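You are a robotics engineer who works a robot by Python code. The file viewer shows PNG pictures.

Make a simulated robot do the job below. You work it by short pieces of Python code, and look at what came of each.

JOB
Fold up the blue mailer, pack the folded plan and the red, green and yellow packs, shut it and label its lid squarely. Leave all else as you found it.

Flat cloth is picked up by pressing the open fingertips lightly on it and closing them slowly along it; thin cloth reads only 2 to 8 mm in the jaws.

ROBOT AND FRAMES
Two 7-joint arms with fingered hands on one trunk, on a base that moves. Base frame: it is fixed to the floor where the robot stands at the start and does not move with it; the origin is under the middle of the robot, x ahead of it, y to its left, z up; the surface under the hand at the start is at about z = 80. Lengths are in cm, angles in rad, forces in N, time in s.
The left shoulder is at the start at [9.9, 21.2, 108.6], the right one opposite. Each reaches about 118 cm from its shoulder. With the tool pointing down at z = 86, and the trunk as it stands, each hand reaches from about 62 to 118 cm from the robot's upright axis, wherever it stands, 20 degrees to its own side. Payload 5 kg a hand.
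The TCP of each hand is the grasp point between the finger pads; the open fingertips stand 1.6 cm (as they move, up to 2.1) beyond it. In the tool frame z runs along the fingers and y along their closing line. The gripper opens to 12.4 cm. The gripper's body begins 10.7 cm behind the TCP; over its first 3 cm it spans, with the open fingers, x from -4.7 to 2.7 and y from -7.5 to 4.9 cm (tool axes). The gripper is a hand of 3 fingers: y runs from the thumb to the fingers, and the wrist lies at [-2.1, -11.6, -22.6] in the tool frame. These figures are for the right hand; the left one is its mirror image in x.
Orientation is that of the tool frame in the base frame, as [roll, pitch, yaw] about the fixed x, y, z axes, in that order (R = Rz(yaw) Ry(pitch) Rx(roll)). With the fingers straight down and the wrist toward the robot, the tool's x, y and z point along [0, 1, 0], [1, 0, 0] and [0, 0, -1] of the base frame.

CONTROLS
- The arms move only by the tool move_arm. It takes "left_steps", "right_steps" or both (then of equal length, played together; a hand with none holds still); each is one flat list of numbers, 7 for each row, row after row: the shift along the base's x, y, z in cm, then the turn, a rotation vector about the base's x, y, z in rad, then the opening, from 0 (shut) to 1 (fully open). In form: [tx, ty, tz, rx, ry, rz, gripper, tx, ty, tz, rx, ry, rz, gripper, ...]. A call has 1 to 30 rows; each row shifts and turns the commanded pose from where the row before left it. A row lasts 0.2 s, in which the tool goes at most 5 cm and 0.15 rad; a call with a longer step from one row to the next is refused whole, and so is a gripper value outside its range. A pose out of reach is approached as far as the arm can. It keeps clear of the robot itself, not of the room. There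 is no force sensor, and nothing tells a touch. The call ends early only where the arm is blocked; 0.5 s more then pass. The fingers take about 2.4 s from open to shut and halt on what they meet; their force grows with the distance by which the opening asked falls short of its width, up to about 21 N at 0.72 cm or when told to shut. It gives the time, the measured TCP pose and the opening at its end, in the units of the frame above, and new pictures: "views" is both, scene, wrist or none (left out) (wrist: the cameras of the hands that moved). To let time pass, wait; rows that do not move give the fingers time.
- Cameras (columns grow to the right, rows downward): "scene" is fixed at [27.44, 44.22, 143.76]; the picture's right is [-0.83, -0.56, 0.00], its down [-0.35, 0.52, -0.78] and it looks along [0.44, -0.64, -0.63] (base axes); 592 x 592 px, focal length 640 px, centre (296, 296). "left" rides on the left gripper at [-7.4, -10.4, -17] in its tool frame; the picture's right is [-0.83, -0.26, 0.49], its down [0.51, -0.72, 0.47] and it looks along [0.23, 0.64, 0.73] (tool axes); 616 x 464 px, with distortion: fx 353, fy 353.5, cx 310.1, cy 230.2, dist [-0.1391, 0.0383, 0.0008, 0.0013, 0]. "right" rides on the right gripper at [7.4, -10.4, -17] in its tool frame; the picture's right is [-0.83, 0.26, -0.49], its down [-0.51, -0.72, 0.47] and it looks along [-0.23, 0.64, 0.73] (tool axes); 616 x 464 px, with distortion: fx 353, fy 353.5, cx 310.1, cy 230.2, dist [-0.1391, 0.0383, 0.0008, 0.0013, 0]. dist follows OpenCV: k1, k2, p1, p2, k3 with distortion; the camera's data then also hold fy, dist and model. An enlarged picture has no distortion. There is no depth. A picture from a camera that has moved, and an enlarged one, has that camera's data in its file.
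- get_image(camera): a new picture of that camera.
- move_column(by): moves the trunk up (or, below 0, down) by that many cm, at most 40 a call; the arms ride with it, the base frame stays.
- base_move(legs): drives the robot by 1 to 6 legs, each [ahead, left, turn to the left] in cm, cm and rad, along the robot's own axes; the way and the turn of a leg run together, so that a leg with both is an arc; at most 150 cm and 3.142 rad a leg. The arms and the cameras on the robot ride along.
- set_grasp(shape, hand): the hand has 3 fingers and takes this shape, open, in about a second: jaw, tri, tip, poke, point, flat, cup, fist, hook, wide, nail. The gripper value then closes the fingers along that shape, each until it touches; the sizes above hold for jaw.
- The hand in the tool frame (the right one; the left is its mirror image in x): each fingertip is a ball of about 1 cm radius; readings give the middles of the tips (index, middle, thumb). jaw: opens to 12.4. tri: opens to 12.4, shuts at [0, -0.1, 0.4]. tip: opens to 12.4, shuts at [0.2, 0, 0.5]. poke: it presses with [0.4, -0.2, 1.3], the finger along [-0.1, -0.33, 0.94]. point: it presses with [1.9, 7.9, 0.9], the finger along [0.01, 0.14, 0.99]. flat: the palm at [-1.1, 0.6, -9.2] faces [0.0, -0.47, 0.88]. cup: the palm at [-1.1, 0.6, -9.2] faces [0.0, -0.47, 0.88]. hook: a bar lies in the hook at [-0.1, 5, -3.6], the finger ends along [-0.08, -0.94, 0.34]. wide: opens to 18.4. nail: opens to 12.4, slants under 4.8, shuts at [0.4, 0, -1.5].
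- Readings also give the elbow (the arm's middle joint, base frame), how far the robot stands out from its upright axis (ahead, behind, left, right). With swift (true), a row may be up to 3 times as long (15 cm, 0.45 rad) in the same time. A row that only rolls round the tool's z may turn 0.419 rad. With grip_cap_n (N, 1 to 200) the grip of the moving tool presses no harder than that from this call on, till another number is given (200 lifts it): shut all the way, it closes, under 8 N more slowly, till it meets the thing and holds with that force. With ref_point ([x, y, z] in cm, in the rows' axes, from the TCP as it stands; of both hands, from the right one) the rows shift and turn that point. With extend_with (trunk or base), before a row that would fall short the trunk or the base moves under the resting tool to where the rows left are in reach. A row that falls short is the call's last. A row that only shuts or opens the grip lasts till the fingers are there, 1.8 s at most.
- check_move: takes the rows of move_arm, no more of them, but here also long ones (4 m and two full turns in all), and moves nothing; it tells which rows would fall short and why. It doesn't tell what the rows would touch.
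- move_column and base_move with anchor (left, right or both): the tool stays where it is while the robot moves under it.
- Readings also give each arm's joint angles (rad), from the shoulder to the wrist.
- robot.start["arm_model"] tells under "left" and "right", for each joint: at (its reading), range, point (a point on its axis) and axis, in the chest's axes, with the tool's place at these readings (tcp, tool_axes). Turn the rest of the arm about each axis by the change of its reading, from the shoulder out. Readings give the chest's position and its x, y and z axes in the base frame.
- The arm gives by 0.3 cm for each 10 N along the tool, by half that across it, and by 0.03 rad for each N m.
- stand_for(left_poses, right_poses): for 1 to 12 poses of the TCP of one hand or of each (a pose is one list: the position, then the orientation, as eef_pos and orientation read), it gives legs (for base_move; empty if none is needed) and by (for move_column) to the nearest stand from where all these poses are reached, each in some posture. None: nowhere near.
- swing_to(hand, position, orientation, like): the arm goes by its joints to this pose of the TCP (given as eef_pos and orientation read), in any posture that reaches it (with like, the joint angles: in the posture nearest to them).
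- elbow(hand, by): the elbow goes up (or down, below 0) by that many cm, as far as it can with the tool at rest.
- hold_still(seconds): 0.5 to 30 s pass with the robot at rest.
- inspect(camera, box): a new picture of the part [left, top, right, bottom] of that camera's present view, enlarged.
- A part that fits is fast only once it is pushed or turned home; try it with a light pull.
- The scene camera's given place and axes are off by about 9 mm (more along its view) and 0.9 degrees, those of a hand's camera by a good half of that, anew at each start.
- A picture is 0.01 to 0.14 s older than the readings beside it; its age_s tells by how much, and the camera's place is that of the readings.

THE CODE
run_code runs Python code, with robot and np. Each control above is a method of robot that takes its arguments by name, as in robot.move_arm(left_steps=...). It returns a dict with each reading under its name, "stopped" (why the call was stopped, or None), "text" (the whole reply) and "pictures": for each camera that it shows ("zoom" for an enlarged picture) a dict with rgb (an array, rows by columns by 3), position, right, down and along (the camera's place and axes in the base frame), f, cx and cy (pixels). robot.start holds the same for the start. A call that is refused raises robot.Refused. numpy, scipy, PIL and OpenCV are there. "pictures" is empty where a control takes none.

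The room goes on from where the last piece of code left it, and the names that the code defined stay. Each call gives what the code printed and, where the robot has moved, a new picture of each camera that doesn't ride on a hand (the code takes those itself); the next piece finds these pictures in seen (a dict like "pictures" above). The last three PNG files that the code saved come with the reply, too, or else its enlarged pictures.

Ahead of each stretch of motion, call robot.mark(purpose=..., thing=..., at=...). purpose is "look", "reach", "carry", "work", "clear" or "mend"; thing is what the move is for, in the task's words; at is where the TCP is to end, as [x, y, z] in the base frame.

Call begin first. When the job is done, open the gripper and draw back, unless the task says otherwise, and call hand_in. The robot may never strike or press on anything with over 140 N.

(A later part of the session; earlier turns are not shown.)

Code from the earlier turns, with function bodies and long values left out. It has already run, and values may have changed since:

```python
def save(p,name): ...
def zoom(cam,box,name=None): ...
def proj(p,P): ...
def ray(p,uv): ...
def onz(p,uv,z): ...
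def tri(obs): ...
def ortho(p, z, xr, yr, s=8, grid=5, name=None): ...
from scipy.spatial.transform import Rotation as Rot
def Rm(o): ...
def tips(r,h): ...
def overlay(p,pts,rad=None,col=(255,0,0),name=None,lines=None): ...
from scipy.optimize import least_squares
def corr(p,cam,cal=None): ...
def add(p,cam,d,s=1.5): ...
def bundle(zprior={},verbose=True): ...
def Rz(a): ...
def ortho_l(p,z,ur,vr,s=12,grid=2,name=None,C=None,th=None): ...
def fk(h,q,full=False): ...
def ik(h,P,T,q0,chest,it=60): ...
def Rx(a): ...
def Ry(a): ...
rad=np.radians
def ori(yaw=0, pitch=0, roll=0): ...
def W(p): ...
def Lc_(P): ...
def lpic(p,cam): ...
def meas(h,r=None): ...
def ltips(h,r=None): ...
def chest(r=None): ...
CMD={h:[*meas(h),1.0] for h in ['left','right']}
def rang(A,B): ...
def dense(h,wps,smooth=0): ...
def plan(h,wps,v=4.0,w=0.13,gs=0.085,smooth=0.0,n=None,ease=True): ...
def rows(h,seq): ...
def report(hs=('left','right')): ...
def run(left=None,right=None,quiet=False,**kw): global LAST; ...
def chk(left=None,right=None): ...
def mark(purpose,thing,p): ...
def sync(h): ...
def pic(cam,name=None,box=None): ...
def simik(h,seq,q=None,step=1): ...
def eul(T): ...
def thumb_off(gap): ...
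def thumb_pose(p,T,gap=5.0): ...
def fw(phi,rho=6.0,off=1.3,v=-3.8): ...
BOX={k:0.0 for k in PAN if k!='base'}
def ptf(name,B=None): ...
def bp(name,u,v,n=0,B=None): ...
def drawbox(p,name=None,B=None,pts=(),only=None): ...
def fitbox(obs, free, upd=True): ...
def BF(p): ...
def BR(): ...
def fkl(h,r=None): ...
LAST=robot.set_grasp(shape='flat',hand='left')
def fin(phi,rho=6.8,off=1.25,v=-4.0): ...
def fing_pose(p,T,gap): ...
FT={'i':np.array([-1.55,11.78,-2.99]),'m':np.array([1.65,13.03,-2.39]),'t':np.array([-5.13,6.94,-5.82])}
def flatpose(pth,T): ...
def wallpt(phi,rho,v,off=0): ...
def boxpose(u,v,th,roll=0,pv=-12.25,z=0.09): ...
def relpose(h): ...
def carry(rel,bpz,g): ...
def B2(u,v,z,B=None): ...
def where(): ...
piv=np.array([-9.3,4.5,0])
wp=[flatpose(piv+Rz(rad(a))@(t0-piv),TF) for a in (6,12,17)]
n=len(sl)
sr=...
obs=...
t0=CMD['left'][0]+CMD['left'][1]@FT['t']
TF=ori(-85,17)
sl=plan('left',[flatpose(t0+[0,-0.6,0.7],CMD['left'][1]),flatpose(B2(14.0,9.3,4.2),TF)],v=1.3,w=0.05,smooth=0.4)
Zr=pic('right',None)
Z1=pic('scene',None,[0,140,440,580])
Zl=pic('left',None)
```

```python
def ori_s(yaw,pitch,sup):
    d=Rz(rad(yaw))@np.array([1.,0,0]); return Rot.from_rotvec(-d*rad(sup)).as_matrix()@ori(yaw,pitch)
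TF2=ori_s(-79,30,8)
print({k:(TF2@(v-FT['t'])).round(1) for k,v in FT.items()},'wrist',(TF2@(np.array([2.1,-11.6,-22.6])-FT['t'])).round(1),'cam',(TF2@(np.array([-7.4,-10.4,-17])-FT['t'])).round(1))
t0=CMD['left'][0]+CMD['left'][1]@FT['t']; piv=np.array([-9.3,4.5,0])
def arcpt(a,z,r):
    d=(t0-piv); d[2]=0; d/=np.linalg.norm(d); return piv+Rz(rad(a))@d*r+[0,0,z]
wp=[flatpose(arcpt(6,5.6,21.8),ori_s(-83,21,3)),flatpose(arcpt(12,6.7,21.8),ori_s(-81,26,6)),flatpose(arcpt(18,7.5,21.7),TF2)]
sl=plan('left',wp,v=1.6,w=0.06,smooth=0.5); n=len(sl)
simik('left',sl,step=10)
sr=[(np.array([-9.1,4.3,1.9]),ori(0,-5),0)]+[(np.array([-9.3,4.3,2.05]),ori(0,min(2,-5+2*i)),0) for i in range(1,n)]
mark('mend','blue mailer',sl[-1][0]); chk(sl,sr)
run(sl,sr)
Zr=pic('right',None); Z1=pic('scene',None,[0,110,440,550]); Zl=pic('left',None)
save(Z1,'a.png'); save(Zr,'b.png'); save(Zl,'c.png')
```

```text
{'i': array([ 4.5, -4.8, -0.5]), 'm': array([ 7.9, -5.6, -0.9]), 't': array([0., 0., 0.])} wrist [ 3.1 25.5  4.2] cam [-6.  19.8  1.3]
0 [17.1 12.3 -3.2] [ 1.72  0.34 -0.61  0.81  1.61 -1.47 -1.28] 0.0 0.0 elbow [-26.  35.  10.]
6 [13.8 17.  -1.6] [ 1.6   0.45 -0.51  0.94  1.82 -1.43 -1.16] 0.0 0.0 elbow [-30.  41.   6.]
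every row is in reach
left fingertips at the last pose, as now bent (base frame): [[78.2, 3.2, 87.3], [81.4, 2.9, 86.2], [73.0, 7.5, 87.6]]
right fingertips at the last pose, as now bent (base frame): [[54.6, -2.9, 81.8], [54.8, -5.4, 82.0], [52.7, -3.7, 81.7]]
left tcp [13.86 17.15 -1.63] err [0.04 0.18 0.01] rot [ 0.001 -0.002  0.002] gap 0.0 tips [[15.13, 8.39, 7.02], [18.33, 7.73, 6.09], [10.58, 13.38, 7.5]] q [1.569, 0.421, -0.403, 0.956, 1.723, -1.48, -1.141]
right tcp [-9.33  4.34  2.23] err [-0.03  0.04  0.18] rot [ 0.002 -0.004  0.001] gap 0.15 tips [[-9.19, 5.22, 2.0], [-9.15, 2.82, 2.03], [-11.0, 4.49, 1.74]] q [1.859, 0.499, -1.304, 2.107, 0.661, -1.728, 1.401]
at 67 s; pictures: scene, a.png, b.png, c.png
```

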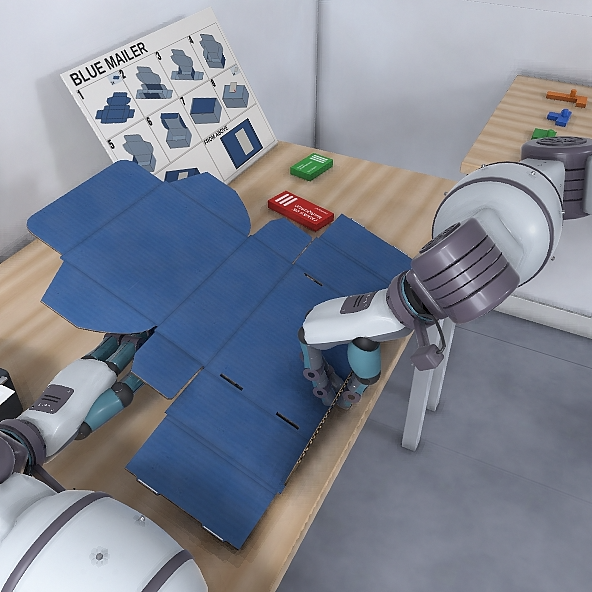

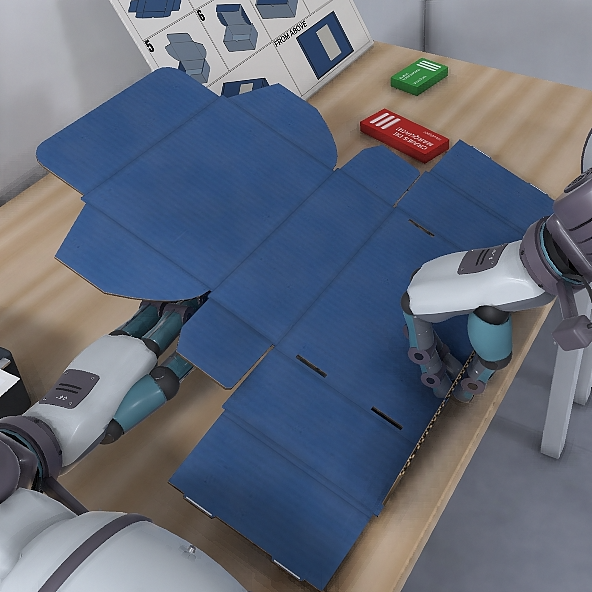

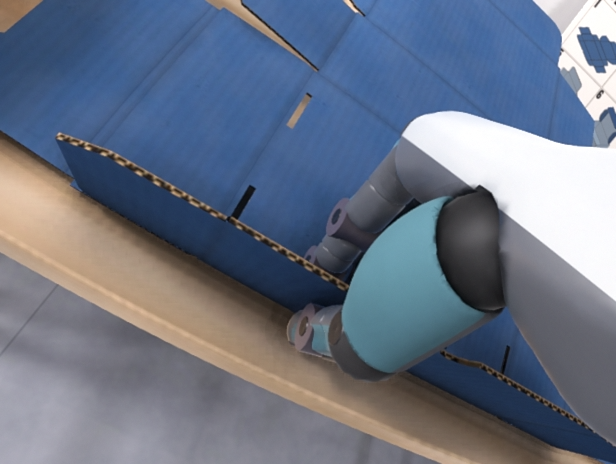

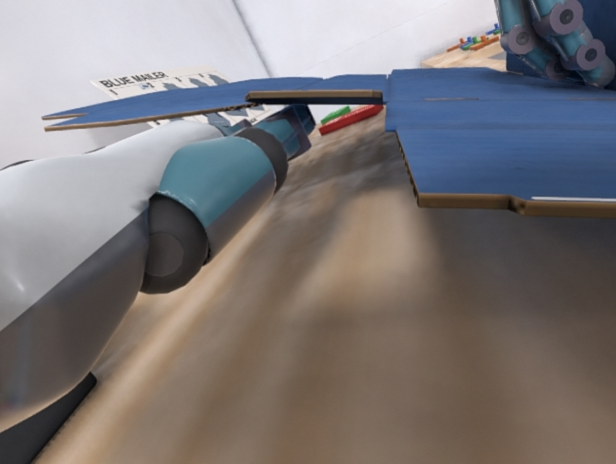

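```python
BOX.update(u=-2.5,v=-1,th=0,rx=0,ry=-24,z=3.3,F=105)
obs=[(Z1,'dR',28.2,-18.17,0,(277,83)),(Z1,'lid',31.4,-11.25,0,(219,96)),(Z1,'lid',31.4,11.25,0,(81,197)),(Z1,'eBR',14.0,-19.6,0,(382,144)),(Z1,'eBR',8.7,-19.6,0,(420,170)),(Z1,'eBL',14.0,19.6,0,(176,349)),(Z1,'eBL',8.7,19.6,0,(227,388)),(Z1,'base',8.1,12.2,0,(275,346)),(Z1,'base',8.1,-12.2,0,(394,205)),(Z1,'base',-2.6,11.48,0,(374,406)),(Z1,'base',5.83,11.5,0,(301,354)),(Zr,'eFL',-13.95,19.6,0,(57,134)),(Z1,'lid',16,11.3,0,(210,291)),(Z1,'dL',28.2,18.17,0,(54,255)),(Z1,'iL',7.35,28.52,0,(167,482)),(Z1,'iR',7.35,-28.52,0,(458,139)),
(Zr,'base',8.1,12.2,0,(318,70)),(Zl,'iL',7.35,28.52,0,(416,193)),(Zl,'eBL',14.0,19.6,0,(246,92)),(Zr,'lid',16,11.3,0,(365,14))]
fitbox(obs,['u','v','z','th','rx','ry','F','B','lid','eBL','dL']); where()
t0=CMD['left'][0]+CMD['left'][1]@FT['t']; tb=(t0-bp('base',0,0))@ptf('base')[0]
d=Rz(rad(BOX['th']))@np.array([0,-1.,0])
sl=[tuple(CMD['left'])]+plan('left',[flatpose(t0+d*(tb[1]-9.3),TF2)],v=1.2,w=0.05)
sr=[(np.array([-9.3,4.3,1.6]),ori(0,0),0)]
mark('reach','blue mailer back wall',sl[-1][0])
run(sl,sr)
Zr=pic('right',None); Z1=pic('scene',None,[0,110,440,550]); Zl=pic('left',None)
drawbox(Z1,'a.png',pts=ltips('left')); drawbox(Zr,'b.png'); save(Zl,'c.png')
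```

```text
{'u': -2.09, 'v': -0.83, 'z': 3.23, 'th': -0.0, 'rx': 1.14, 'ry': -22.91, 'F': 96.24, 'B': -0.27, 'lid': -1.55, 'eBL': 8.43, 'dL': 1.08} res [[1.0, 2.0], [2.0, -0.0], [-1.0, -0.0], [0.0, 1.0], [-1.0, -0.0], [-2.0, 0.0], [-3.0, -3.0], [-1.0, -4.0], [1.0, 0.0], [-1.0, -1.0], [-3.0, -2.0], [-0.0, -0.0], [1.0, -4.0], [-1.0, -0.0], [-0.0, -3.0], [1.0, 2.0], [0.0, -2.0], [3.0, 1.0], [0.0, 0.0], [1.0, 1.0]]
right tips in base [array([-7.06,  6.02,  1.53]), array([-7.  ,  3.62,  1.58]), array([-8.83,  5.28,  2.  ])]
left tips in base [array([17.27,  9.29, -3.38]), array([19.86,  8.61, -5.47]), array([13.22, 14.29, -1.26])]
left tcp [13.73 12.25 -1.43] err [-0.09  0.08  0.21] rot [-0.002  0.002  0.001] gap 0.0 tips [[15.03, 3.52, 7.25], [18.22, 2.86, 6.31], [10.53, 8.53, 7.75]] q [1.557, 0.375, -0.415, 1.002, 1.691, -1.435, -1.094]
right tcp [-9.36  4.27  1.92] err [-0.06 -0.03  0.32] rot [ 0.004 -0.01  -0.   ] gap 0.14 tips [[-9.1, 5.05, 1.6], [-9.23, 2.76, 1.81], [-11.06, 4.6, 1.61]] q [1.855, 0.496, -1.295, 2.089, 0.691, -1.73, 1.393]
at 68 s; pictures: scene, a.png, b.png, c.png
```

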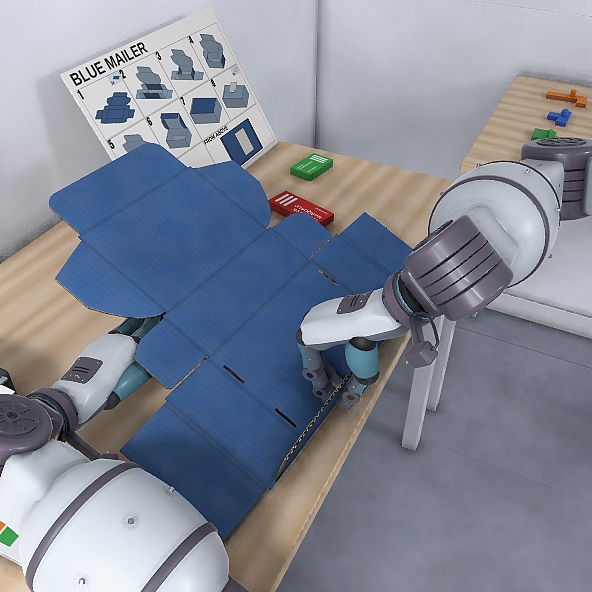

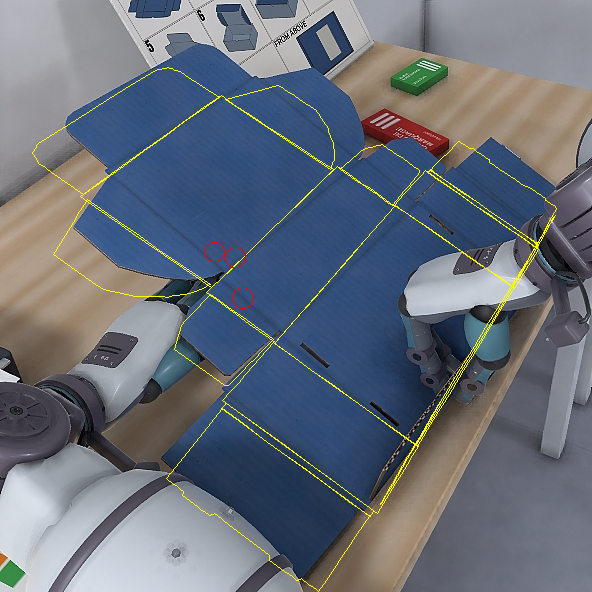

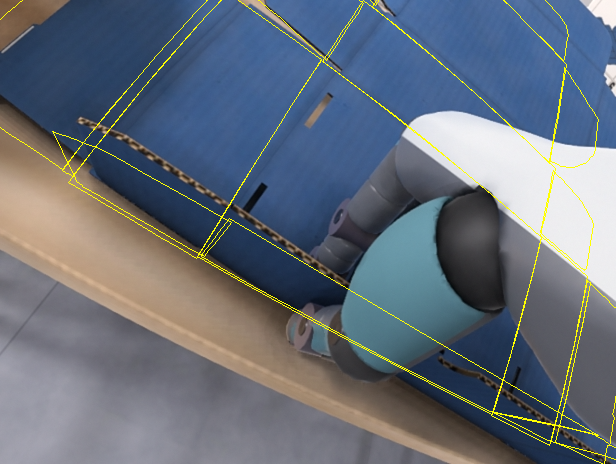

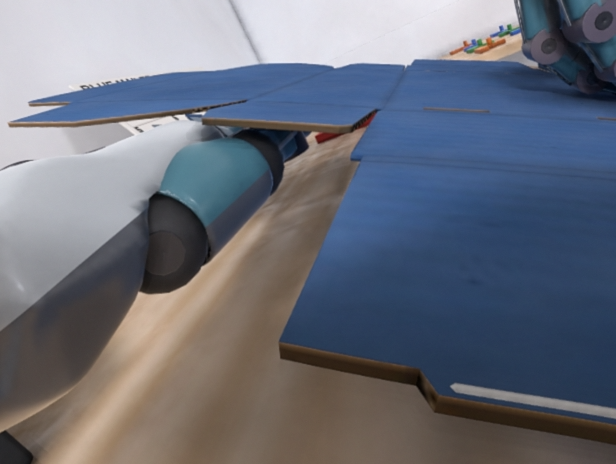

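```python
BOX.update(th=-8,u=-2.8,v=-1.9)
obs=[(Z1,'dR',28.2,-18.17,0,(314,67)),(Z1,'lid',31.4,-11.25,0,(254,76)),(Z1,'lid',31.4,11.25,0,(107,171)),(Z1,'eBR',14.0,-19.6,0,(416,137)),(Z1,'eBL',14.0,19.6,0,(181,332)),(Z1,'eBL',8.7,19.6,0,(225,374)),(Z1,'base',8.1,12.2,0,(281,332)),(Z1,'base',-2.6,11.48,0,(374,401)),(Z1,'base',5.83,11.5,0,(305,343)),(Zr,'eFL',-13.95,19.6,0,(79,119)),(Z1,'lid',16,11.3,0,(223,271)),(Z1,'dL',28.2,18.17,0,(72,227)),(Z1,'iL',7.35,28.52,0,(162,458)),(Z1,'iR',7.35,-28.52,0,(495,137)),
(Zr,'base',8.1,12.2,0,(343,70)),(Zl,'iL',7.35,28.52,0,(280,342)),(Zl,'eBL',14.0,19.6,0,(203,117)),(Zl,'dL',28.2,18.17,0,(29,101)),(Zr,'lid',16,11.3,0,(395,15))]
fitbox(obs,['u','v','z','th','rx','ry','F','B','lid','eBL','dL']); where()
drawbox(Z1,'a.png',pts=ltips('left')); drawbox(Zl,'b.png',pts=ltips('left'))
```

```text
{'u': -3.15, 'v': -1.52, 'z': 3.38, 'th': -5.66, 'rx': 0.5, 'ry': -27.53, 'F': 104.77, 'B': -4.88, 'lid': 0.76, 'eBL': 3.61, 'dL': 10.63} res [[1.0, 3.0], [3.0, 1.0], [0.0, -1.0], [-2.0, 0.0], [-1.0, 1.0], [1.0, -3.0], [2.0, -4.0], [-0.0, 1.0], [1.0, -3.0], [-0.0, -0.0], [3.0, -1.0], [5.0, -10.0], [1.0, -3.0], [-1.0, 1.0], [-0.0, -4.0], [1.0, 1.0], [-4.0, 1.0], [-28.0, 3.0], [2.0, 1.0]]
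right tips in base [array([-6.67,  5.93,  1.42]), array([-6.48,  3.64,  1.58]), array([-8.36,  5.29,  2.31])]
left tips in base [array([17.36,  6.84, -4.75]), array([19.8 ,  6.49, -7.08]), array([13.16, 11.38, -2.05])]
at 68 s; pictures: a.png, b.png
```

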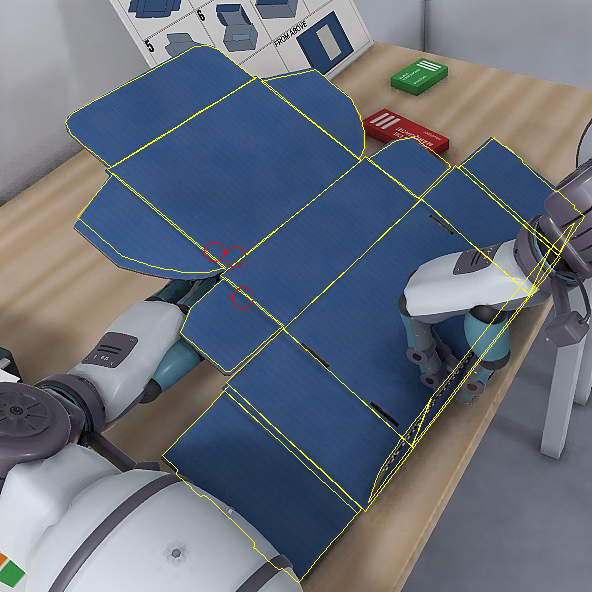

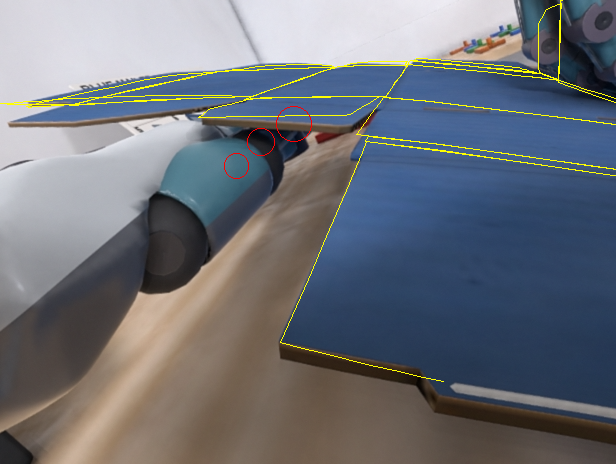

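```python
fc=bp('base',-8,0); fc[2]=0; THB=BOX['th']; print('front crease centre',fc)
def tiltpt(p,beta):
    q=np.array(p,float)-[-8,0,0]; return fc+[0,0,0.3]+Rz(rad(THB))@Ry(-rad(beta))@q
def bw(phi,rho=6.0,off=1.35,v=9.3):
    a=rad(phi); return np.array([8+rho*np.cos(a)+off*np.sin(a),v,rho*np.sin(a)-off*np.cos(a)-0.15])
def straddle(fing,thumb,yaw):
    d=fing-thumb; dh=np.linalg.norm(d[:2]); p=np.degrees(np.arctan2(d[2],dh)); gap=np.linalg.norm(d)-2.0
    T=ori(yaw,p); return ((fing+thumb)/2-T@np.array([-0.15,0,0.4]),T,gap/12.4)
thb=tiltpt([-9.4,4.9,1.6],0); print(thb,ltips('right')[2])
b0=26.0
sr=plan('right',[straddle(tiltpt([-4.8,4.9,1.65],b0),thb,THB),straddle(tiltpt([-2.6,4.9,1.55],b0),thb,THB)],v=1.0,w=0.08,gs=0.07,ease=False)
sl=plan('left',[flatpose(tiltpt(bw(0,5.6,1.6,10.2),b0),TF2)],n=len(sr))
N=11
for i in range(1,N+1):
    s=i/N; beta=b0*max(0,1-s*1.45); phi=100*s
    press=min(1,s*1.45)
    sr.append(straddle(tiltpt([-2.6,4.9,1.2-0.85*press],beta),thb+[0,0,-0.7*press],THB))
    sl.append(flatpose(tiltpt(bw(phi,5.6+0.4*min(1,2*s),1.35+0.25*max(0,1-4*s),10.2-1.0*min(1,2*s)),beta),ori_s(-79-6*s,30-10*min(1,1.6*s),8-8*s)))
for a,b in zip(sl,sr): print((a[0]+a[1]@FT['t']).round(1),(a[0]+a[1]@FT['m']).round(1),b[0].round(1),round(b[2]*12.4,1))
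chk(sl,sr)
```

```text
front crease centre [-10.20226012  -0.7872682    0.        ]
[-11.11194416   4.22695905   1.9       ] [-11.06024073   4.60167323   1.61243254]
[10.6  8.3  7.5] [18.5  2.8  6.7] [-9.3  4.3  1.9] 0.3
[10.6  8.2  7.6] [18.6  2.6  6.8] [-9.4  4.3  2.1] 0.7
[10.7  8.   7.7] [18.6  2.5  6.9] [-9.4  4.2  2.4] 1.0
[10.7  7.9  7.8] [18.7  2.3  7. ] [-9.4  4.2  2.6] 1.4
[10.8  7.7  8. ] [18.7  2.1  7.1] [-9.5  4.2  2.9] 1.7
[10.8  7.6  8.1] [18.8  2.   7.2] [-9.2  4.2  3.1] 2.4
[10.9  7.4  8.2] [18.8  1.8  7.3] [-8.8  4.1  3.2] 3.2
[10.9  7.4  8.2] [18.8  1.8  7.3] [-8.5  4.1  3.4] 4.0
[11.1  7.2  8. ] [19.   1.5  7. ] [-8.2  4.1  3. ] 4.2
[11.3  7.   7.8] [19.1  1.2  6.7] [-8.1  4.1  2.7] 4.3
[11.3  6.8  7.5] [19.   1.   6.3] [-8.   4.1  2.5] 4.4
[11.2  6.6  7.1] [18.9  0.8  5.9] [-7.9  4.1  2.3] 4.5
[11.   6.4  6.7] [18.6  0.5  5.3] [-7.8  4.1  2. ] 4.6
[10.7  6.4  6.2] [18.3  0.4  4.8] [-7.8  4.   1.7] 4.7
[10.3  6.4  5.6] [17.8  0.4  4.1] [-7.7  4.   1.5] 4.8
[9.7 6.5 5.5] [17.2  0.4  4.1] [-7.7  4.   1.3] 4.8
[8.8 6.6 5.9] [16.2  0.4  4.6] [-7.7  4.   1.3] 4.8
[7.9 6.7 6.2] [15.3  0.5  4.9] [-7.7  4.   1.3] 4.8
[6.9 6.8 6.3] [14.3  0.5  5.2] [-7.7  4.   1.3] 4.8
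every row is in reach
left fingertips at the last pose, as now bent (base frame): [[74.8, -4.1, 85.4], [78.1, -4.6, 84.7], [70.2, 0.7, 86.3]]
right fingertips at the last pose, as now bent (base frame): [[56.4, -3.1, 81.1], [56.4, -5.4, 81.3], [54.5, -3.7, 81.3]]
at 68 s; pictures: scene
```

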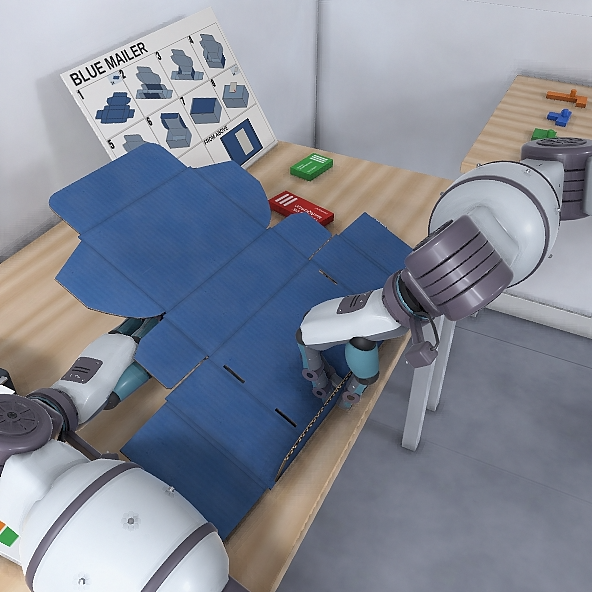

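```python
mark('work','blue mailer back wall',sl[-1][0])
SL,SR=sl,sr
run(SL[:11],SR[:11])
Zr=pic('right',None); Z1=pic('scene',None,[0,60,440,500]); Zl=pic('left',None)
save(Z1,'a.png'); save(Zr,'b.png'); save(Zl,'c.png')
```

```text
left tcp [14.7  11.25 -1.21] err [-0.17  0.08  0.04] rot [-0.002  0.005 -0.002] gap 0.0 tips [[15.45, 1.8, 6.75], [18.64, 1.08, 5.82], [11.14, 6.93, 7.57]] q [1.616, 0.353, -0.464, 0.956, 1.642, -1.463, -1.115]
right tcp [-7.91  4.14  2.58] err [0.08 0.07 0.07] rot [ 0.003 -0.007  0.002] gap 2.9 tips [[-5.03, 4.74, 2.44], [-5.99, 2.29, 2.46], [-10.0, 4.35, 1.94]] q [1.864, 0.478, -1.344, 2.121, 0.524, -1.792, 1.496]
at 71 s; pictures: scene, a.png, b.png, c.png
```

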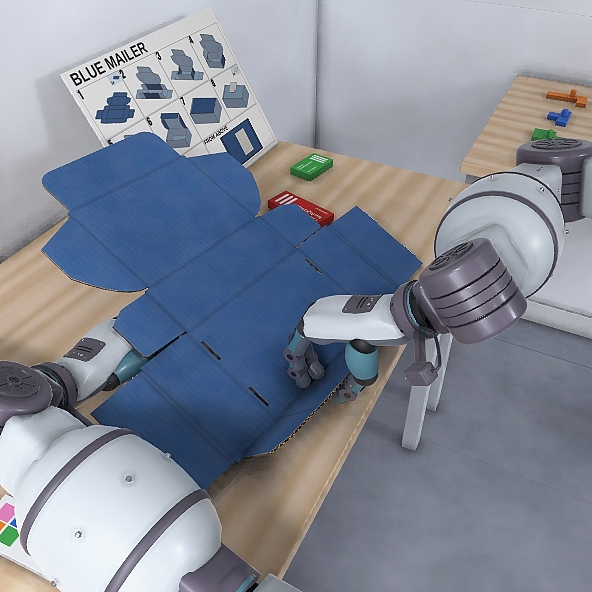

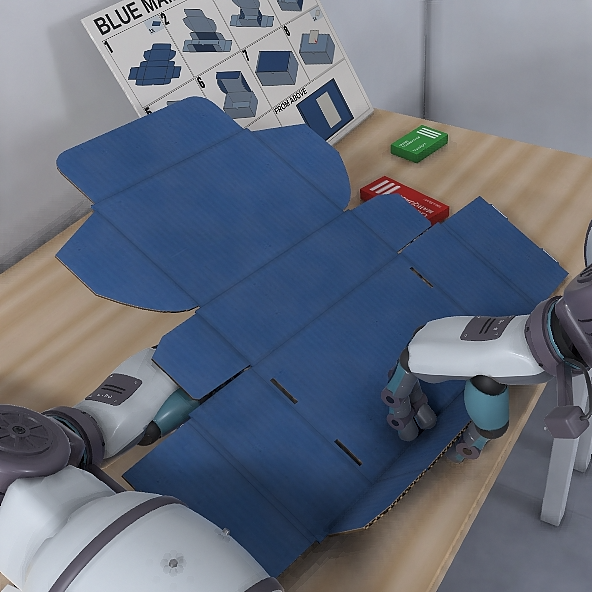

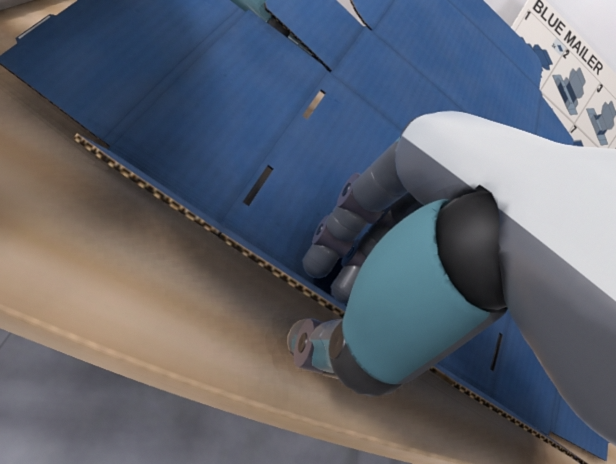

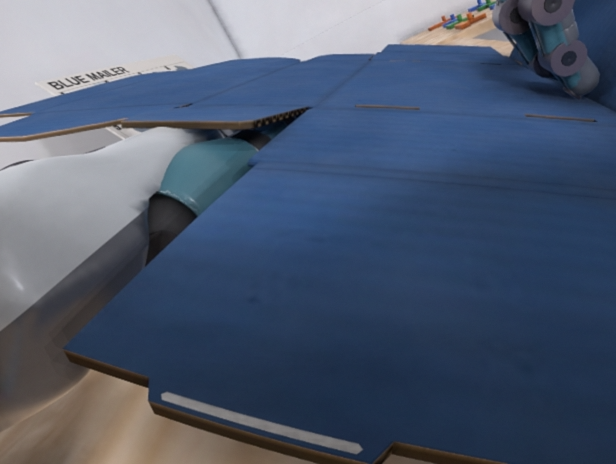

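```python
BOX.update(th=-8,u=0,v=-1.9,dL=0,B=3)
obs=[(Z1,'dR',28.2,-18.17,0,(304,124)),(Z1,'lid',31.4,-11.25,0,(243,129)),(Z1,'lid',31.4,11.25,0,(91,205)),(Z1,'eBR',14.0,-19.6,0,(398,192)),(Z1,'eBL',14.0,19.6,0,(152,356)),(Z1,'eBL',8.7,19.6,0,(191,398)),(Z1,'base',8.1,12.2,0,(251,365)),(Z1,'base',8.1,-12.2,0,(397,253)),(Z1,'base',-2.6,11.48,0,(338,439)),(Z1,'base',5.83,11.5,0,(274,378)),(Zr,'eFL',-13.95,19.6,0,(76,134)),(Z1,'eFL',-13.95,19.6,0,(364,526)),(Z1,'lid',16,11.3,0,(202,305)),(Z1,'dL',28.2,18.17,0,(54,255)),(Z1,'iL',7.35,28.52,0,(122,476)),(Z1,'iR',7.35,-28.52,0,(479,196)),(Z1,'iR',-7.35,-28.52,0,(569,274)),
(Zr,'base',8.1,12.2,0,(331,71)),(Zl,'iL',7.35,28.52,0,(65,348)),(Zl,'base',8.1,12.2,0,(310,107)),(Zr,'lid',16,11.3,0,(372,29)),(Zr,'iL',-7.35,28.52,0,(-1,62))]
fitbox(obs,['u','v','z','th','rx','ry','F','B','lid','eBL']); where()
drawbox(Z1,'a.png',pts=ltips('left')); drawbox(Zr,'b.png',pts=ltips('right'))
for k,q in [('base',(-8,12)),('base',(-8,-12)),('base',(8,12)),('base',(8,-12)),('T',(38,10)),('T',(38,-10)),('iL',(7,28.5))]: print(k,q,bp(k,*q).round(1))
```

```text
{'u': 0.66, 'v': -2.64, 'z': 4.25, 'th': -7.93, 'rx': 2.71, 'ry': -25.79, 'F': 71.01, 'B': -2.14, 'lid': -1.93, 'eBL': 4.19} res [[-0.0, 1.0], [3.0, -0.0], [1.0, 0.0], [0.0, -0.0], [-1.0, 1.0], [2.0, -1.0], [2.0, -3.0], [2.0, -3.0], [1.0, -3.0], [1.0, -4.0], [2.0, 3.0], [0.0, -1.0], [-1.0, -2.0], [2.0, 0.0], [1.0, -5.0], [-2.0, 2.0], [-4.0, 2.0], [2.0, 0.0], [-1.0, 13.0], [1.0, -2.0], [2.0, 3.0], [-4.0, -2.0]]
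right tips in base [array([-6.91,  6.42,  0.99]), array([-7.41,  3.87,  1.38]), array([-11.5 ,   5.33,   2.71])]
left tips in base [array([13.59,  6.55, -4.13]), array([16.12,  6.23, -6.37]), array([ 9.37, 11.06, -1.42])]
base (-8, 12) [-4.8 10.4  1.3]
base (-8, -12) [ -8.1 -13.4   0.2]
base (8, 12) [9.4 8.1 8.3]
base (8, -12) [  6.1 -15.7   7.2]
T (38, 10) [36.6  1.7 19.5]
T (38, -10) [ 33.8 -18.1  18.6]
iL (7, 28.5) [10.8 24.5  8.6]
at 71 s; pictures: a.png, b.png
```

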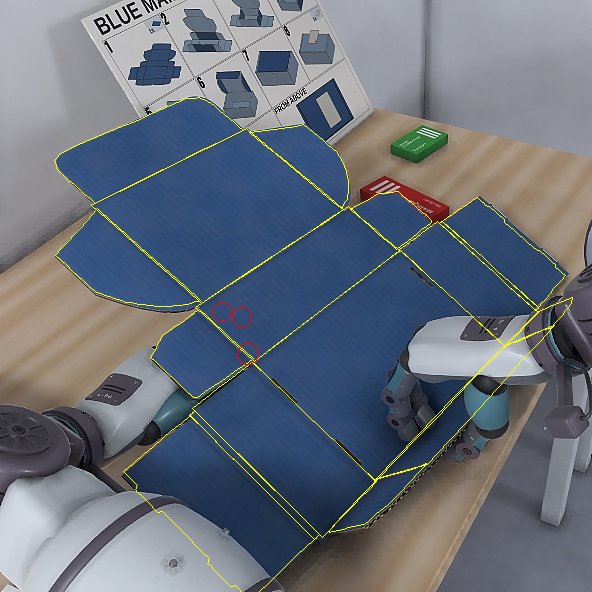

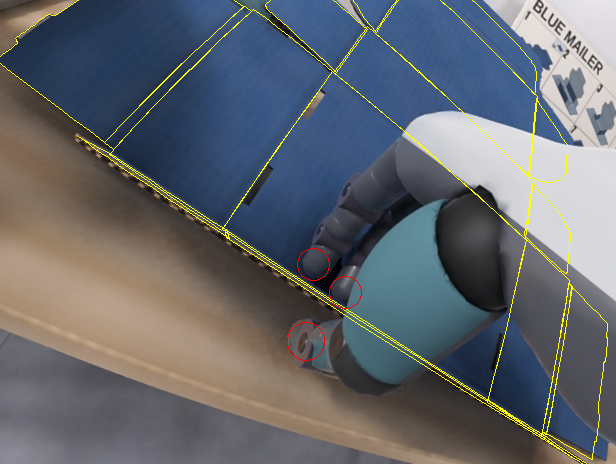

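```python
THB=BOX['th']; e_u=Rz(rad(THB))@np.array([1.,0,0]); e_v=Rz(rad(THB))@np.array([0,1.,0])
p,T,g=CMD['right']; g=3.6/12.4
pf=np.array([*p[:2],0])+[0.3,0,0]
TRh=ori(THB,-3)
sr=[(pf+[0,0,2.0],ori(THB,4),g),(pf+[0,0,1.5],ori(THB,0),g),(pf+[0,0,1.15],TRh,g)]
t0=CMD['left'][0]+CMD['left'][1]@FT['t']
TF2=ori_s(-83,30,8)
sl=[tuple(CMD['left'])]*3+plan('left',[flatpose(t0+e_u*4.6-e_v*1.6+[0,0,0.2],TF2)],v=1.0,w=0.05)
mark('mend','blue mailer back wall',sl[-1][0])
run(sl,sr)
Zr=pic('right',None); Z1=pic('scene',None,[0,60,440,500]); Zl=pic('left',None)
save(Z1,'a.png'); save(Zr,'b.png'); save(Zl,'c.png')
```

```text
left tcp [18.94  8.11 -1.38] err [-0.15 -0.01  0.09] rot [ 0.007 -0.005  0.009] gap 0.0 tips [[19.55, -0.58, 6.84], [22.8, -1.61, 6.3], [15.45, 4.5, 7.74]] q [1.758, 0.227, -0.452, 0.597, 1.662, -1.487, -1.293]
right tcp [-7.73  4.14  2.08] err [-0.04  0.07  0.93] rot [ 0.005 -0.016  0.004] gap 3.52 tips [[-4.85, 4.53, 1.51], [-5.34, 2.27, 1.41], [-10.29, 4.46, 1.75]] q [1.845, 0.452, -1.257, 2.018, 0.712, -1.812, 1.454]
at 75 s; pictures: scene, a.png, b.png, c.png
```

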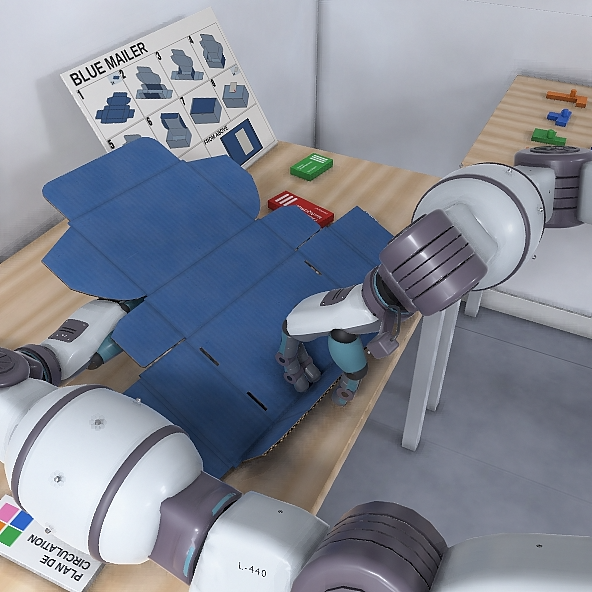

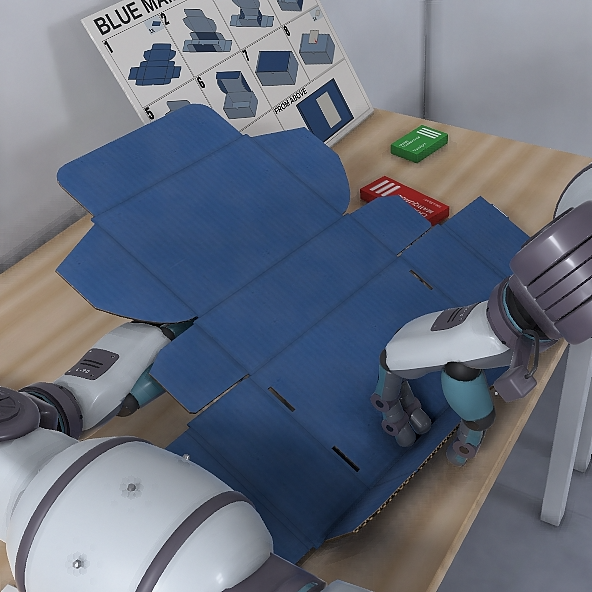

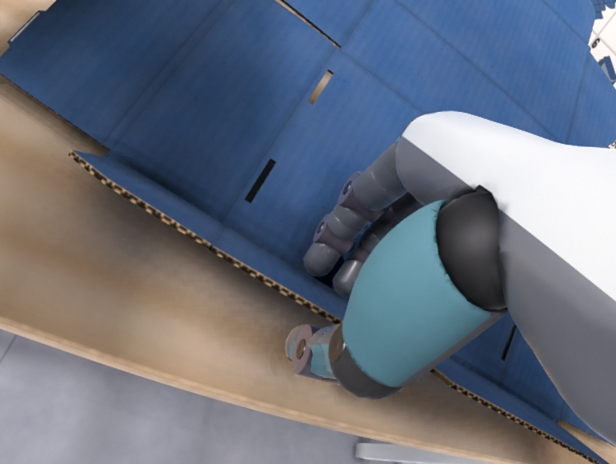

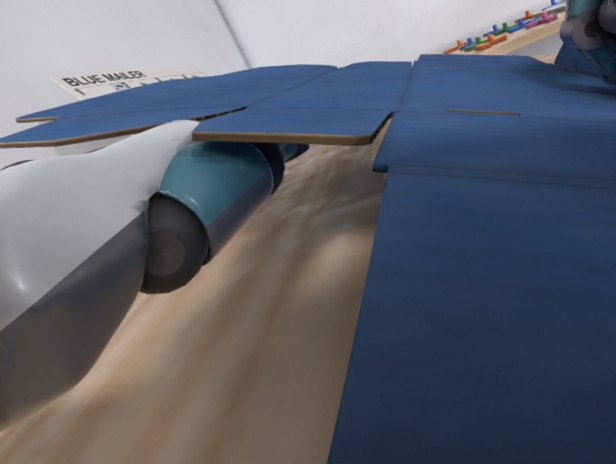

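```python
BOX.update(rx=0,z=3.4,ry=-22)
obs=[(Z1,'dR',28.2,-18.17,0,(306,127)),(Z1,'lid',31.4,-11.25,0,(244,135)),(Z1,'lid',31.4,11.25,0,(91,221)),(Z1,'eBR',14.0,-19.6,0,(395,195)),(Z1,'eBL',14.0,19.6,0,(149,371)),(Z1,'eBL',8.7,19.6,0,(190,412)),(Z1,'base',8.1,12.2,0,(249,374)),(Z1,'base',8.1,-12.2,0,(397,256)),(Z1,'base',-2.6,11.48,0,(336,446)),(Z1,'base',5.83,11.5,0,(272,386)),(Zr,'eFL',-13.95,19.6,0,(72,153)),(Z1,'eFL',-13.95,19.6,0,(355,529)),(Z1,'lid',16,11.3,0,(199,317)),(Z1,'dL',28.2,18.17,0,(55,271)),(Z1,'iR',7.35,-28.52,0,(480,196)),
(Zr,'base',8.1,12.2,0,(341,46)),(Zl,'base',8.1,12.2,0,(393,112)),(Zl,'eBL',14.0,19.6,0,(193,133)),(Zr,'iL',-7.35,28.52,0,(-1,72))]
fitbox(obs,['u','v','z','th','rx','ry','F','B','lid','eBL']); where()
f0=ltips('right')[:2].mean(0); print(f0)
def fing_pose2(p,T,gap): return (np.array(p,float)-T@np.array([-0.35,gap/2+0.95,0.45]),T,gap/12.4)
f1=f0+[0,0,0.05]
TRh=ori(THB,0)
gaps=list(np.arange(4.2,12.41,0.82))
sr=[fing_pose2(f1,TRh,3.6)]
for i,gp in enumerate(gaps):
    P,T,_=fing_pose2(f1,TRh,gp); sr.append((P,T,gp/12.4))
sr.append(sr[-1])
mark('work','blue mailer base',sr[-1][0])
run(None,sr)
Zr=pic('right',None); Z1=pic('scene',None,[0,60,440,500]); 
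drawbox(Z1,'a.png'); drawbox(Zr,'b.png',pts=ltips('right'))
```

```text
{'u': 0.91, 'v': -2.65, 'z': 3.31, 'th': -8.89, 'rx': 0.13, 'ry': -24.07, 'F': 75.21, 'B': -0.79, 'lid': -2.15, 'eBL': 6.29} res [[-3.0, 2.0], [1.0, -0.0], [-0.0, -2.0], [3.0, -1.0], [0.0, -1.0], [0.0, -3.0], [1.0, -1.0], [1.0, -2.0], [-0.0, -2.0], [-0.0, -1.0], [0.0, 0.0], [-1.0, 1.0], [-1.0, -2.0], [0.0, 0.0], [-2.0, 1.0], [-1.0, 2.0], [4.0, 1.0], [-3.0, 1.0], [-3.0, 2.0]]
right tips in base [array([-6.95,  6.2 ,  1.11]), array([-7.11,  3.89,  1.08]), array([-11.75,   5.29,   3.53])]
left tips in base [array([17.96,  4.94, -4.17]), array([20.81,  4.42, -6.04]), array([13.91,  9.32, -1.39])]
[-5.09324555  3.39854492  1.45748424]
right tcp [-12.27   4.75   1.99] err [-0.14  0.01  0.03] rot [ 0.004 -0.002  0.001] gap 11.84 tips [[-5.08, 4.65, 1.57], [-5.3, 2.22, 1.49], [-19.4, 5.69, 1.81]] q [1.89, 0.461, -1.344, 2.129, 0.71, -1.848, 1.585]
at 79 s; pictures: scene, a.png, b.png
```

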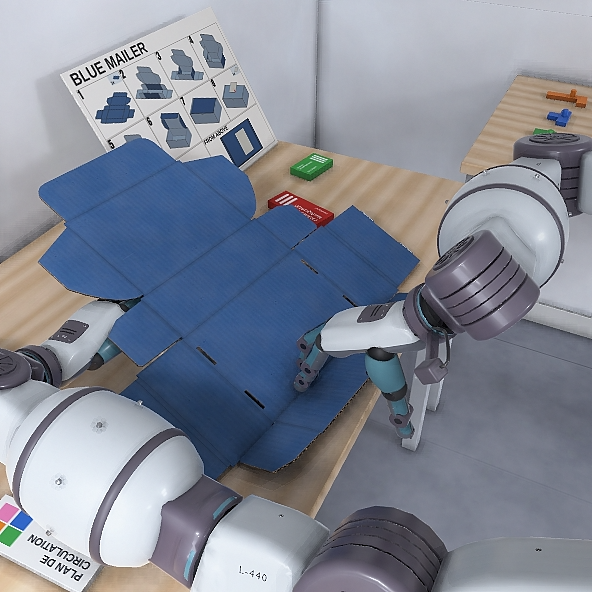

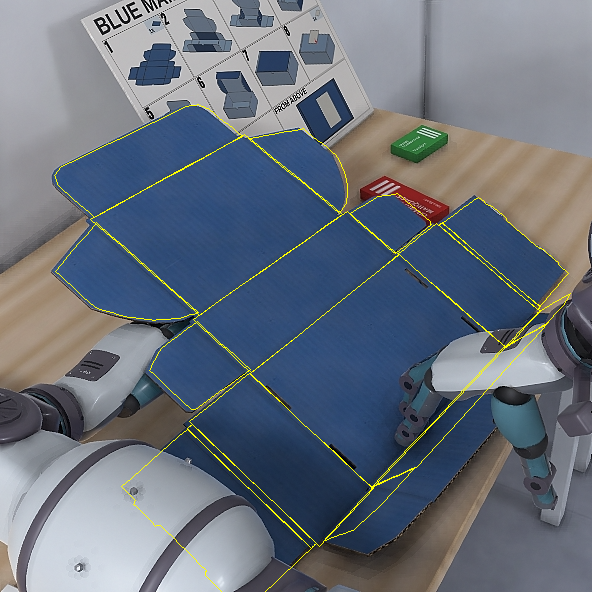

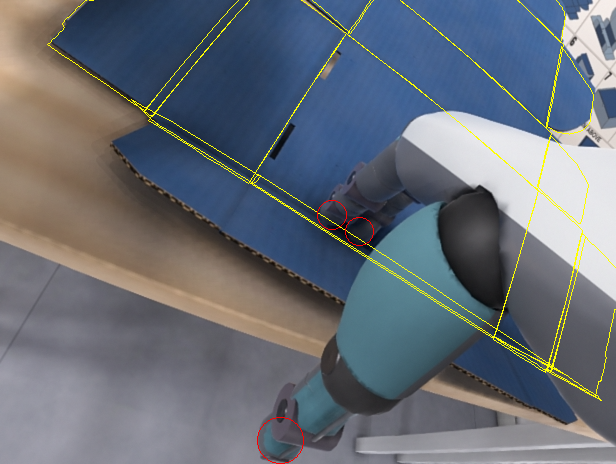

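```python
BOX['F']=48
fc=bp('base',-8,0)+[0.15,0.05,0]; fc[2]=0; THB=BOX['th']; b0=24.0
def tiltpt(p,beta):
    q=np.array(p,float)-[-8,0,0]; return fc+[0,0,0.2]+Rz(rad(THB))@Ry(-rad(beta))@q
sr=plan('right',[fing_pose2(tiltpt([-6.0,5.0,2.7],b0),ori(THB,2),12.4),fing_pose2(tiltpt([-2.2,5.2,2.5],b0),ori(THB,6),12.4),fing_pose2(tiltpt([-2.4,5.2,1.15],b0),ori(THB,6),12.4)],v=1.5,smooth=0.4)
sl=[tuple(CMD['left'])]*len(sr); n0=len(sr)
N=11
for i in range(1,N+1):
    s=i/N; beta=b0*max(0,1-s*1.45); phi=100*s
    press=min(1,s*1.45)
    sr.append(fing_pose2(tiltpt([-2.4,5.2,1.1-0.7*press],beta),ori(THB,6-10*press),12.4))
    sl.append(flatpose(tiltpt(bw(phi,5.9,1.3,9.3),beta),ori_s(-83-5*s,30-10*min(1,1.6*s),8-8*s)))
for a,b in zip(sl,sr): print((a[0]+a[1]@FT['t']).round(1),(a[0]+a[1]@FT['m']).round(1),b[0].round(1))
SL,SR=sl,sr; chk(sl,sr)
mark('work','blue mailer back wall',SL[-1][0])
run(SL[:n0+4],SR[:n0+4])
Zr=pic('right',None); Z1=pic('scene',None,[0,30,440,470]); Zl=pic('left',None)
save(Z1,'a.png'); save(Zr,'b.png'); save(Zl,'c.png')
```

```text
[15.6  4.6  7.7] [23.1 -1.6  6.8] [-12.    4.8   2.3]
[15.6  4.6  7.7] [23.1 -1.6  6.8] [-11.7   4.8   3.4]
[15.6  4.6  7.7] [23.1 -1.6  6.8] [-10.7   4.7   3.9]
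[15.6  4.6  7.7] [23.1 -1.6  6.8] [-9.5  4.6  4.2]
[15.6  4.6  7.7] [23.1 -1.6  6.8] [-8.4  4.5  4.4]
[15.6  4.6  7.7] [23.1 -1.6  6.8] [-7.9  4.4  3.6]
[15.6  4.6  7.7] [23.1 -1.6  6.8] [-7.8  4.4  3.2]
[15.8  4.5  7.6] [23.3 -1.7  6.6] [-7.6  4.4  3. ]
[15.9  4.5  7.3] [23.3 -1.7  6.3] [-7.4  4.3  2.8]
[15.8  4.5  7. ] [23.2 -1.8  5.9] [-7.2  4.3  2.6]
[15.7  4.5  6.7] [23.  -1.8  5.5] [-7.1  4.3  2.4]
[15.4  4.6  6.3] [22.7 -1.8  5. ] [-7.   4.3  2.2]
[15.1  4.6  5.9] [22.3 -1.8  4.5] [-6.9  4.3  1.9]
[14.7  4.7  5.4] [21.8 -1.7  3.9] [-6.8  4.3  1.7]
[14.   4.8  5.3] [21.2 -1.7  3.9] [-6.8  4.3  1.5]
[13.2  4.9  5.7] [20.3 -1.6  4.4] [-6.8  4.3  1.5]
[12.3  5.1  6. ] [19.3 -1.5  4.7] [-6.8  4.3  1.5]
[11.3  5.2  6.1] [18.4 -1.4  4.9] [-6.8  4.3  1.5]
every row is in reach
left fingertips at the last pose, as now bent (base frame): [[79.2, -5.1, 84.6], [82.4, -5.9, 84.5], [74.8, -0.3, 86.2]]
right fingertips at the last pose, as now bent (base frame): [[64.2, -2.9, 80.8], [64.2, -5.4, 80.6], [49.9, -3.4, 82.0]]
left tcp [19.59  8.84 -2.  ] err [-0.1  -0.02 -0.12] rot [-0.001  0.009 -0.002] gap 0.0 tips [[19.5, -0.64, 5.07], [22.71, -1.78, 4.77], [15.99, 4.5, 6.57]] q [1.831, 0.202, -0.503, 0.492, 1.606, -1.525, -1.372]
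right tcp [-7.08  4.28  3.21] err [ 0.   -0.02  0.83] rot [-0.008 -0.037 -0.   ] gap 11.73 tips [[0.11, 4.05, 3.14], [-0.39, 1.59, 3.09], [-14.17, 5.4, 2.59]] q [1.972, 0.463, -1.396, 2.037, 0.712, -1.773, 1.569]
at 82 s; pictures: scene, a.png, b.png, c.png
```

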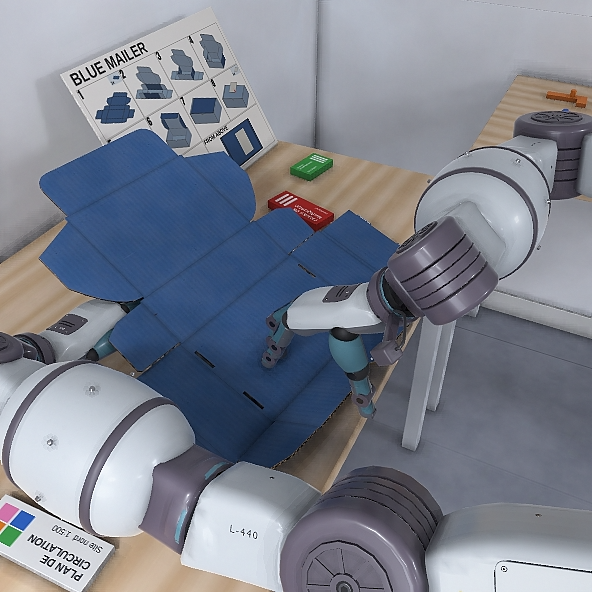

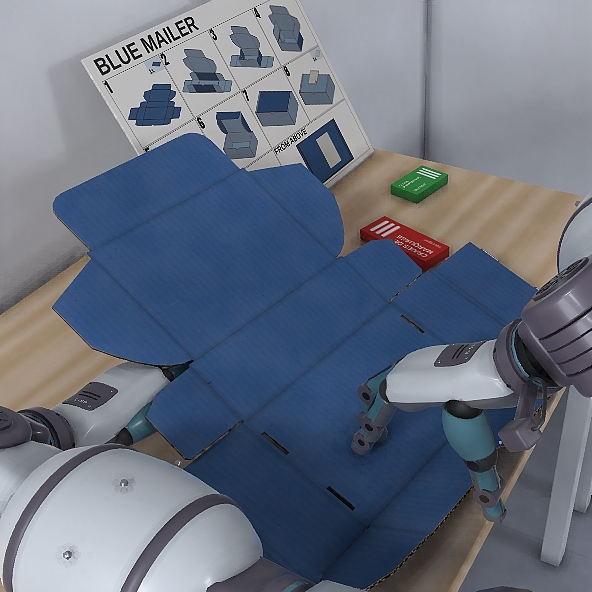

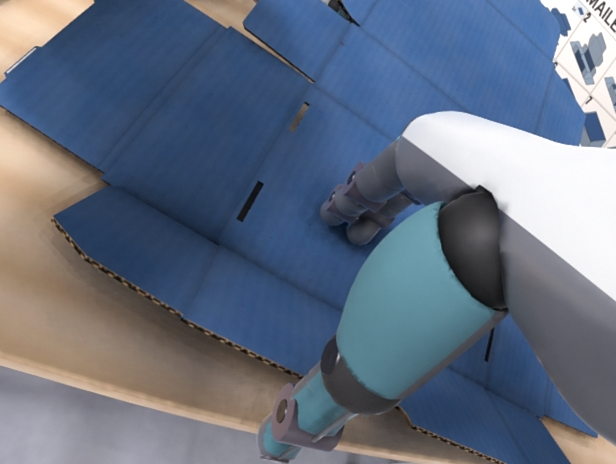

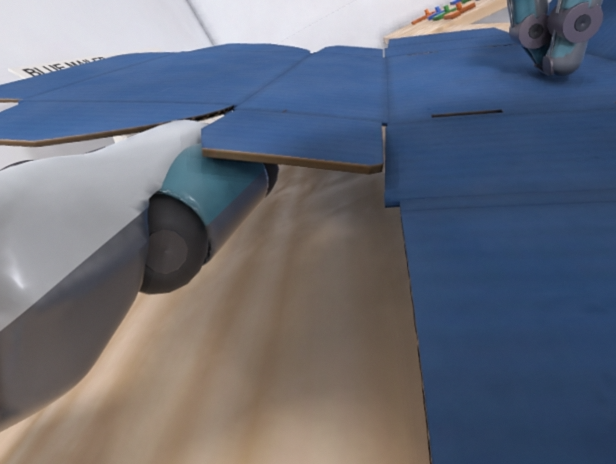

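```python
BOX.update(ry=-18,z=2.5,B=12)
obs=[(Z1,'dR',28.2,-18.17,0,(303,164)),(Z1,'lid',31.4,-11.25,0,(241,169)),(Z1,'lid',31.4,11.25,0,(87,254)),(Z1,'eBR',14.0,-19.6,0,(389,238)),(Z1,'eBL',14.0,19.6,0,(147,415)),(Z1,'eBL',8.7,19.6,0,(188,457)),(Z1,'base',8.1,12.2,0,(244,421)),(Z1,'base',8.1,-12.2,0,(389,302)),(Z1,'base',-2.6,11.48,0,(331,485)),(Z1,'base',5.83,11.5,0,(265,431)),(Zr,'eFL',-13.95,19.6,0,(79,255)),(Z1,'lid',16,11.3,0,(193,360)),(Z1,'dL',28.2,18.17,0,(52,307)),(Z1,'iR',7.35,-28.52,0,(469,242)),
(Zr,'base',8.1,12.2,0,(315,82)),(Zl,'base',8.1,12.2,0,(385,124)),(Zr,'iL',-7.35,28.52,0,(-1,104)),(Zr,'eBL',8.7,19.6,0,(243,24))]
fitbox(obs,['u','v','z','th','rx','ry','F','B','lid','eBL']); where()
print('left tips on B',[( (t-bp('B',0,0))@ptf('B')[0]).round(2) for t in ltips('left')]); print(bp('base',-8,0),fc)
drawbox(Z1,'a.png',pts=ltips('left'))
```

```text
{'u': 2.03, 'v': -3.07, 'z': 2.1, 'th': -8.18, 'rx': 0.2, 'ry': -22.19, 'F': 32.84, 'B': 5.62, 'lid': 0.21, 'eBL': 4.43} res [[-4.0, 1.0], [1.0, -0.0], [1.0, -1.0], [0.0, 0.0], [-1.0, 1.0], [-2.0, -1.0], [0.0, -3.0], [-0.0, -2.0], [-1.0, 1.0], [1.0, -2.0], [-23.0, -0.0], [1.0, -2.0], [1.0, 1.0], [-1.0, 1.0], [1.0, 3.0], [-1.0, 1.0], [-1.0, 7.0], [3.0, -0.0]]
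right tips in base [array([-2.31,  6.78,  2.04]), array([-2.47,  4.27,  2.05]), array([-15.78,   6.08,   6.95])]
left tips in base [array([16.81,  4.9 , -3.67]), array([19.78,  4.24, -5.2 ]), array([13.48,  9.5 , -0.71])]
left tips on B [array([16.42,  4.9 , -4.52]), array([19.23,  4.24, -6.33]), array([13.4 ,  9.5 , -1.24])]
[-5.30500222 -2.00945859 -0.91989139] [-6.15610466 -1.46174569  0.        ]
at 82 s; pictures: a.png
```

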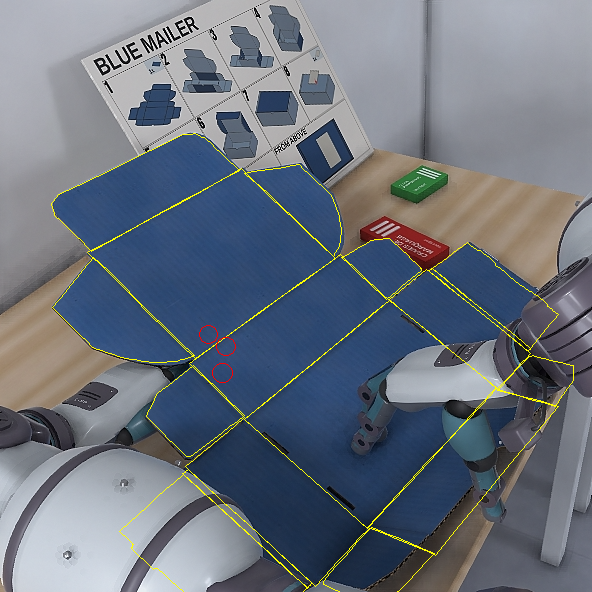

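```python
def fitbox(obs,free,upd=True,cons=None):
    def f(x):
        B=dict(BOX); B.update(zip(free,x))
        return np.r_[np.concatenate([(proj(p,bp(k,u,v,n,B))-uv) for p,k,u,v,n,uv in obs]),(x-x0)*0.003,(cons(B) if cons else [])]
    x0=np.array([BOX[k] for k in free]); s=least_squares(f,x0,loss='soft_l1',f_scale=3)
    print({k:round(float(x),2) for k,x in zip(free,s.x)},'res',np.round(s.fun[:2*len(obs)].reshape(-1,2),0).astype(int).tolist())
    if upd: BOX.update(zip(free,map(float,s.x)))
obs[10]=(Zr,'eFL',-13.95,19.6,0,(52,219))
fitbox(obs,['u','v','z','th','rx','ry','F','B','lid','eBL'],cons=lambda B:[(bp('base',-8,0,0,B)[2]-0.12)*100]); where()
print('left tips on B',[( (t-bp('B',0,0))@ptf('B')[0]).round(2) for t in ltips('left')]); print(bp('base',-8,0),fc)
```

```text
{'u': 1.73, 'v': -2.86, 'z': 2.67, 'th': -8.59, 'rx': -0.36, 'ry': -18.59, 'F': 48.36, 'B': 9.41, 'lid': -0.09, 'eBL': 6.08} res [[-3, 0], [1, -1], [1, 0], [2, -1], [-1, 2], [-2, 0], [0, -1], [1, -2], [0, -1], [1, -1], [2, 1], [1, -1], [0, 2], [1, -1], [0, 2], [0, 2], [-10, -1], [1, -2]]
right tips in base [array([-2.33,  6.59,  1.32]), array([-2.48,  4.08,  1.3 ]), array([-16.08,   5.79,   5.37])]
left tips in base [array([17.11,  4.83, -3.19]), array([20.18,  4.19, -4.54]), array([13.59,  9.38, -0.39])]
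left tips on B [array([16.49,  4.83, -4.64]), array([19.3 ,  4.19, -6.48]), array([13.47,  9.38, -1.3 ])]
[-5.77092631 -1.74381107  0.11734942] [-6.15610466 -1.46174569  0.        ]
at 82 s; pictures: none, as the robot has not moved
```

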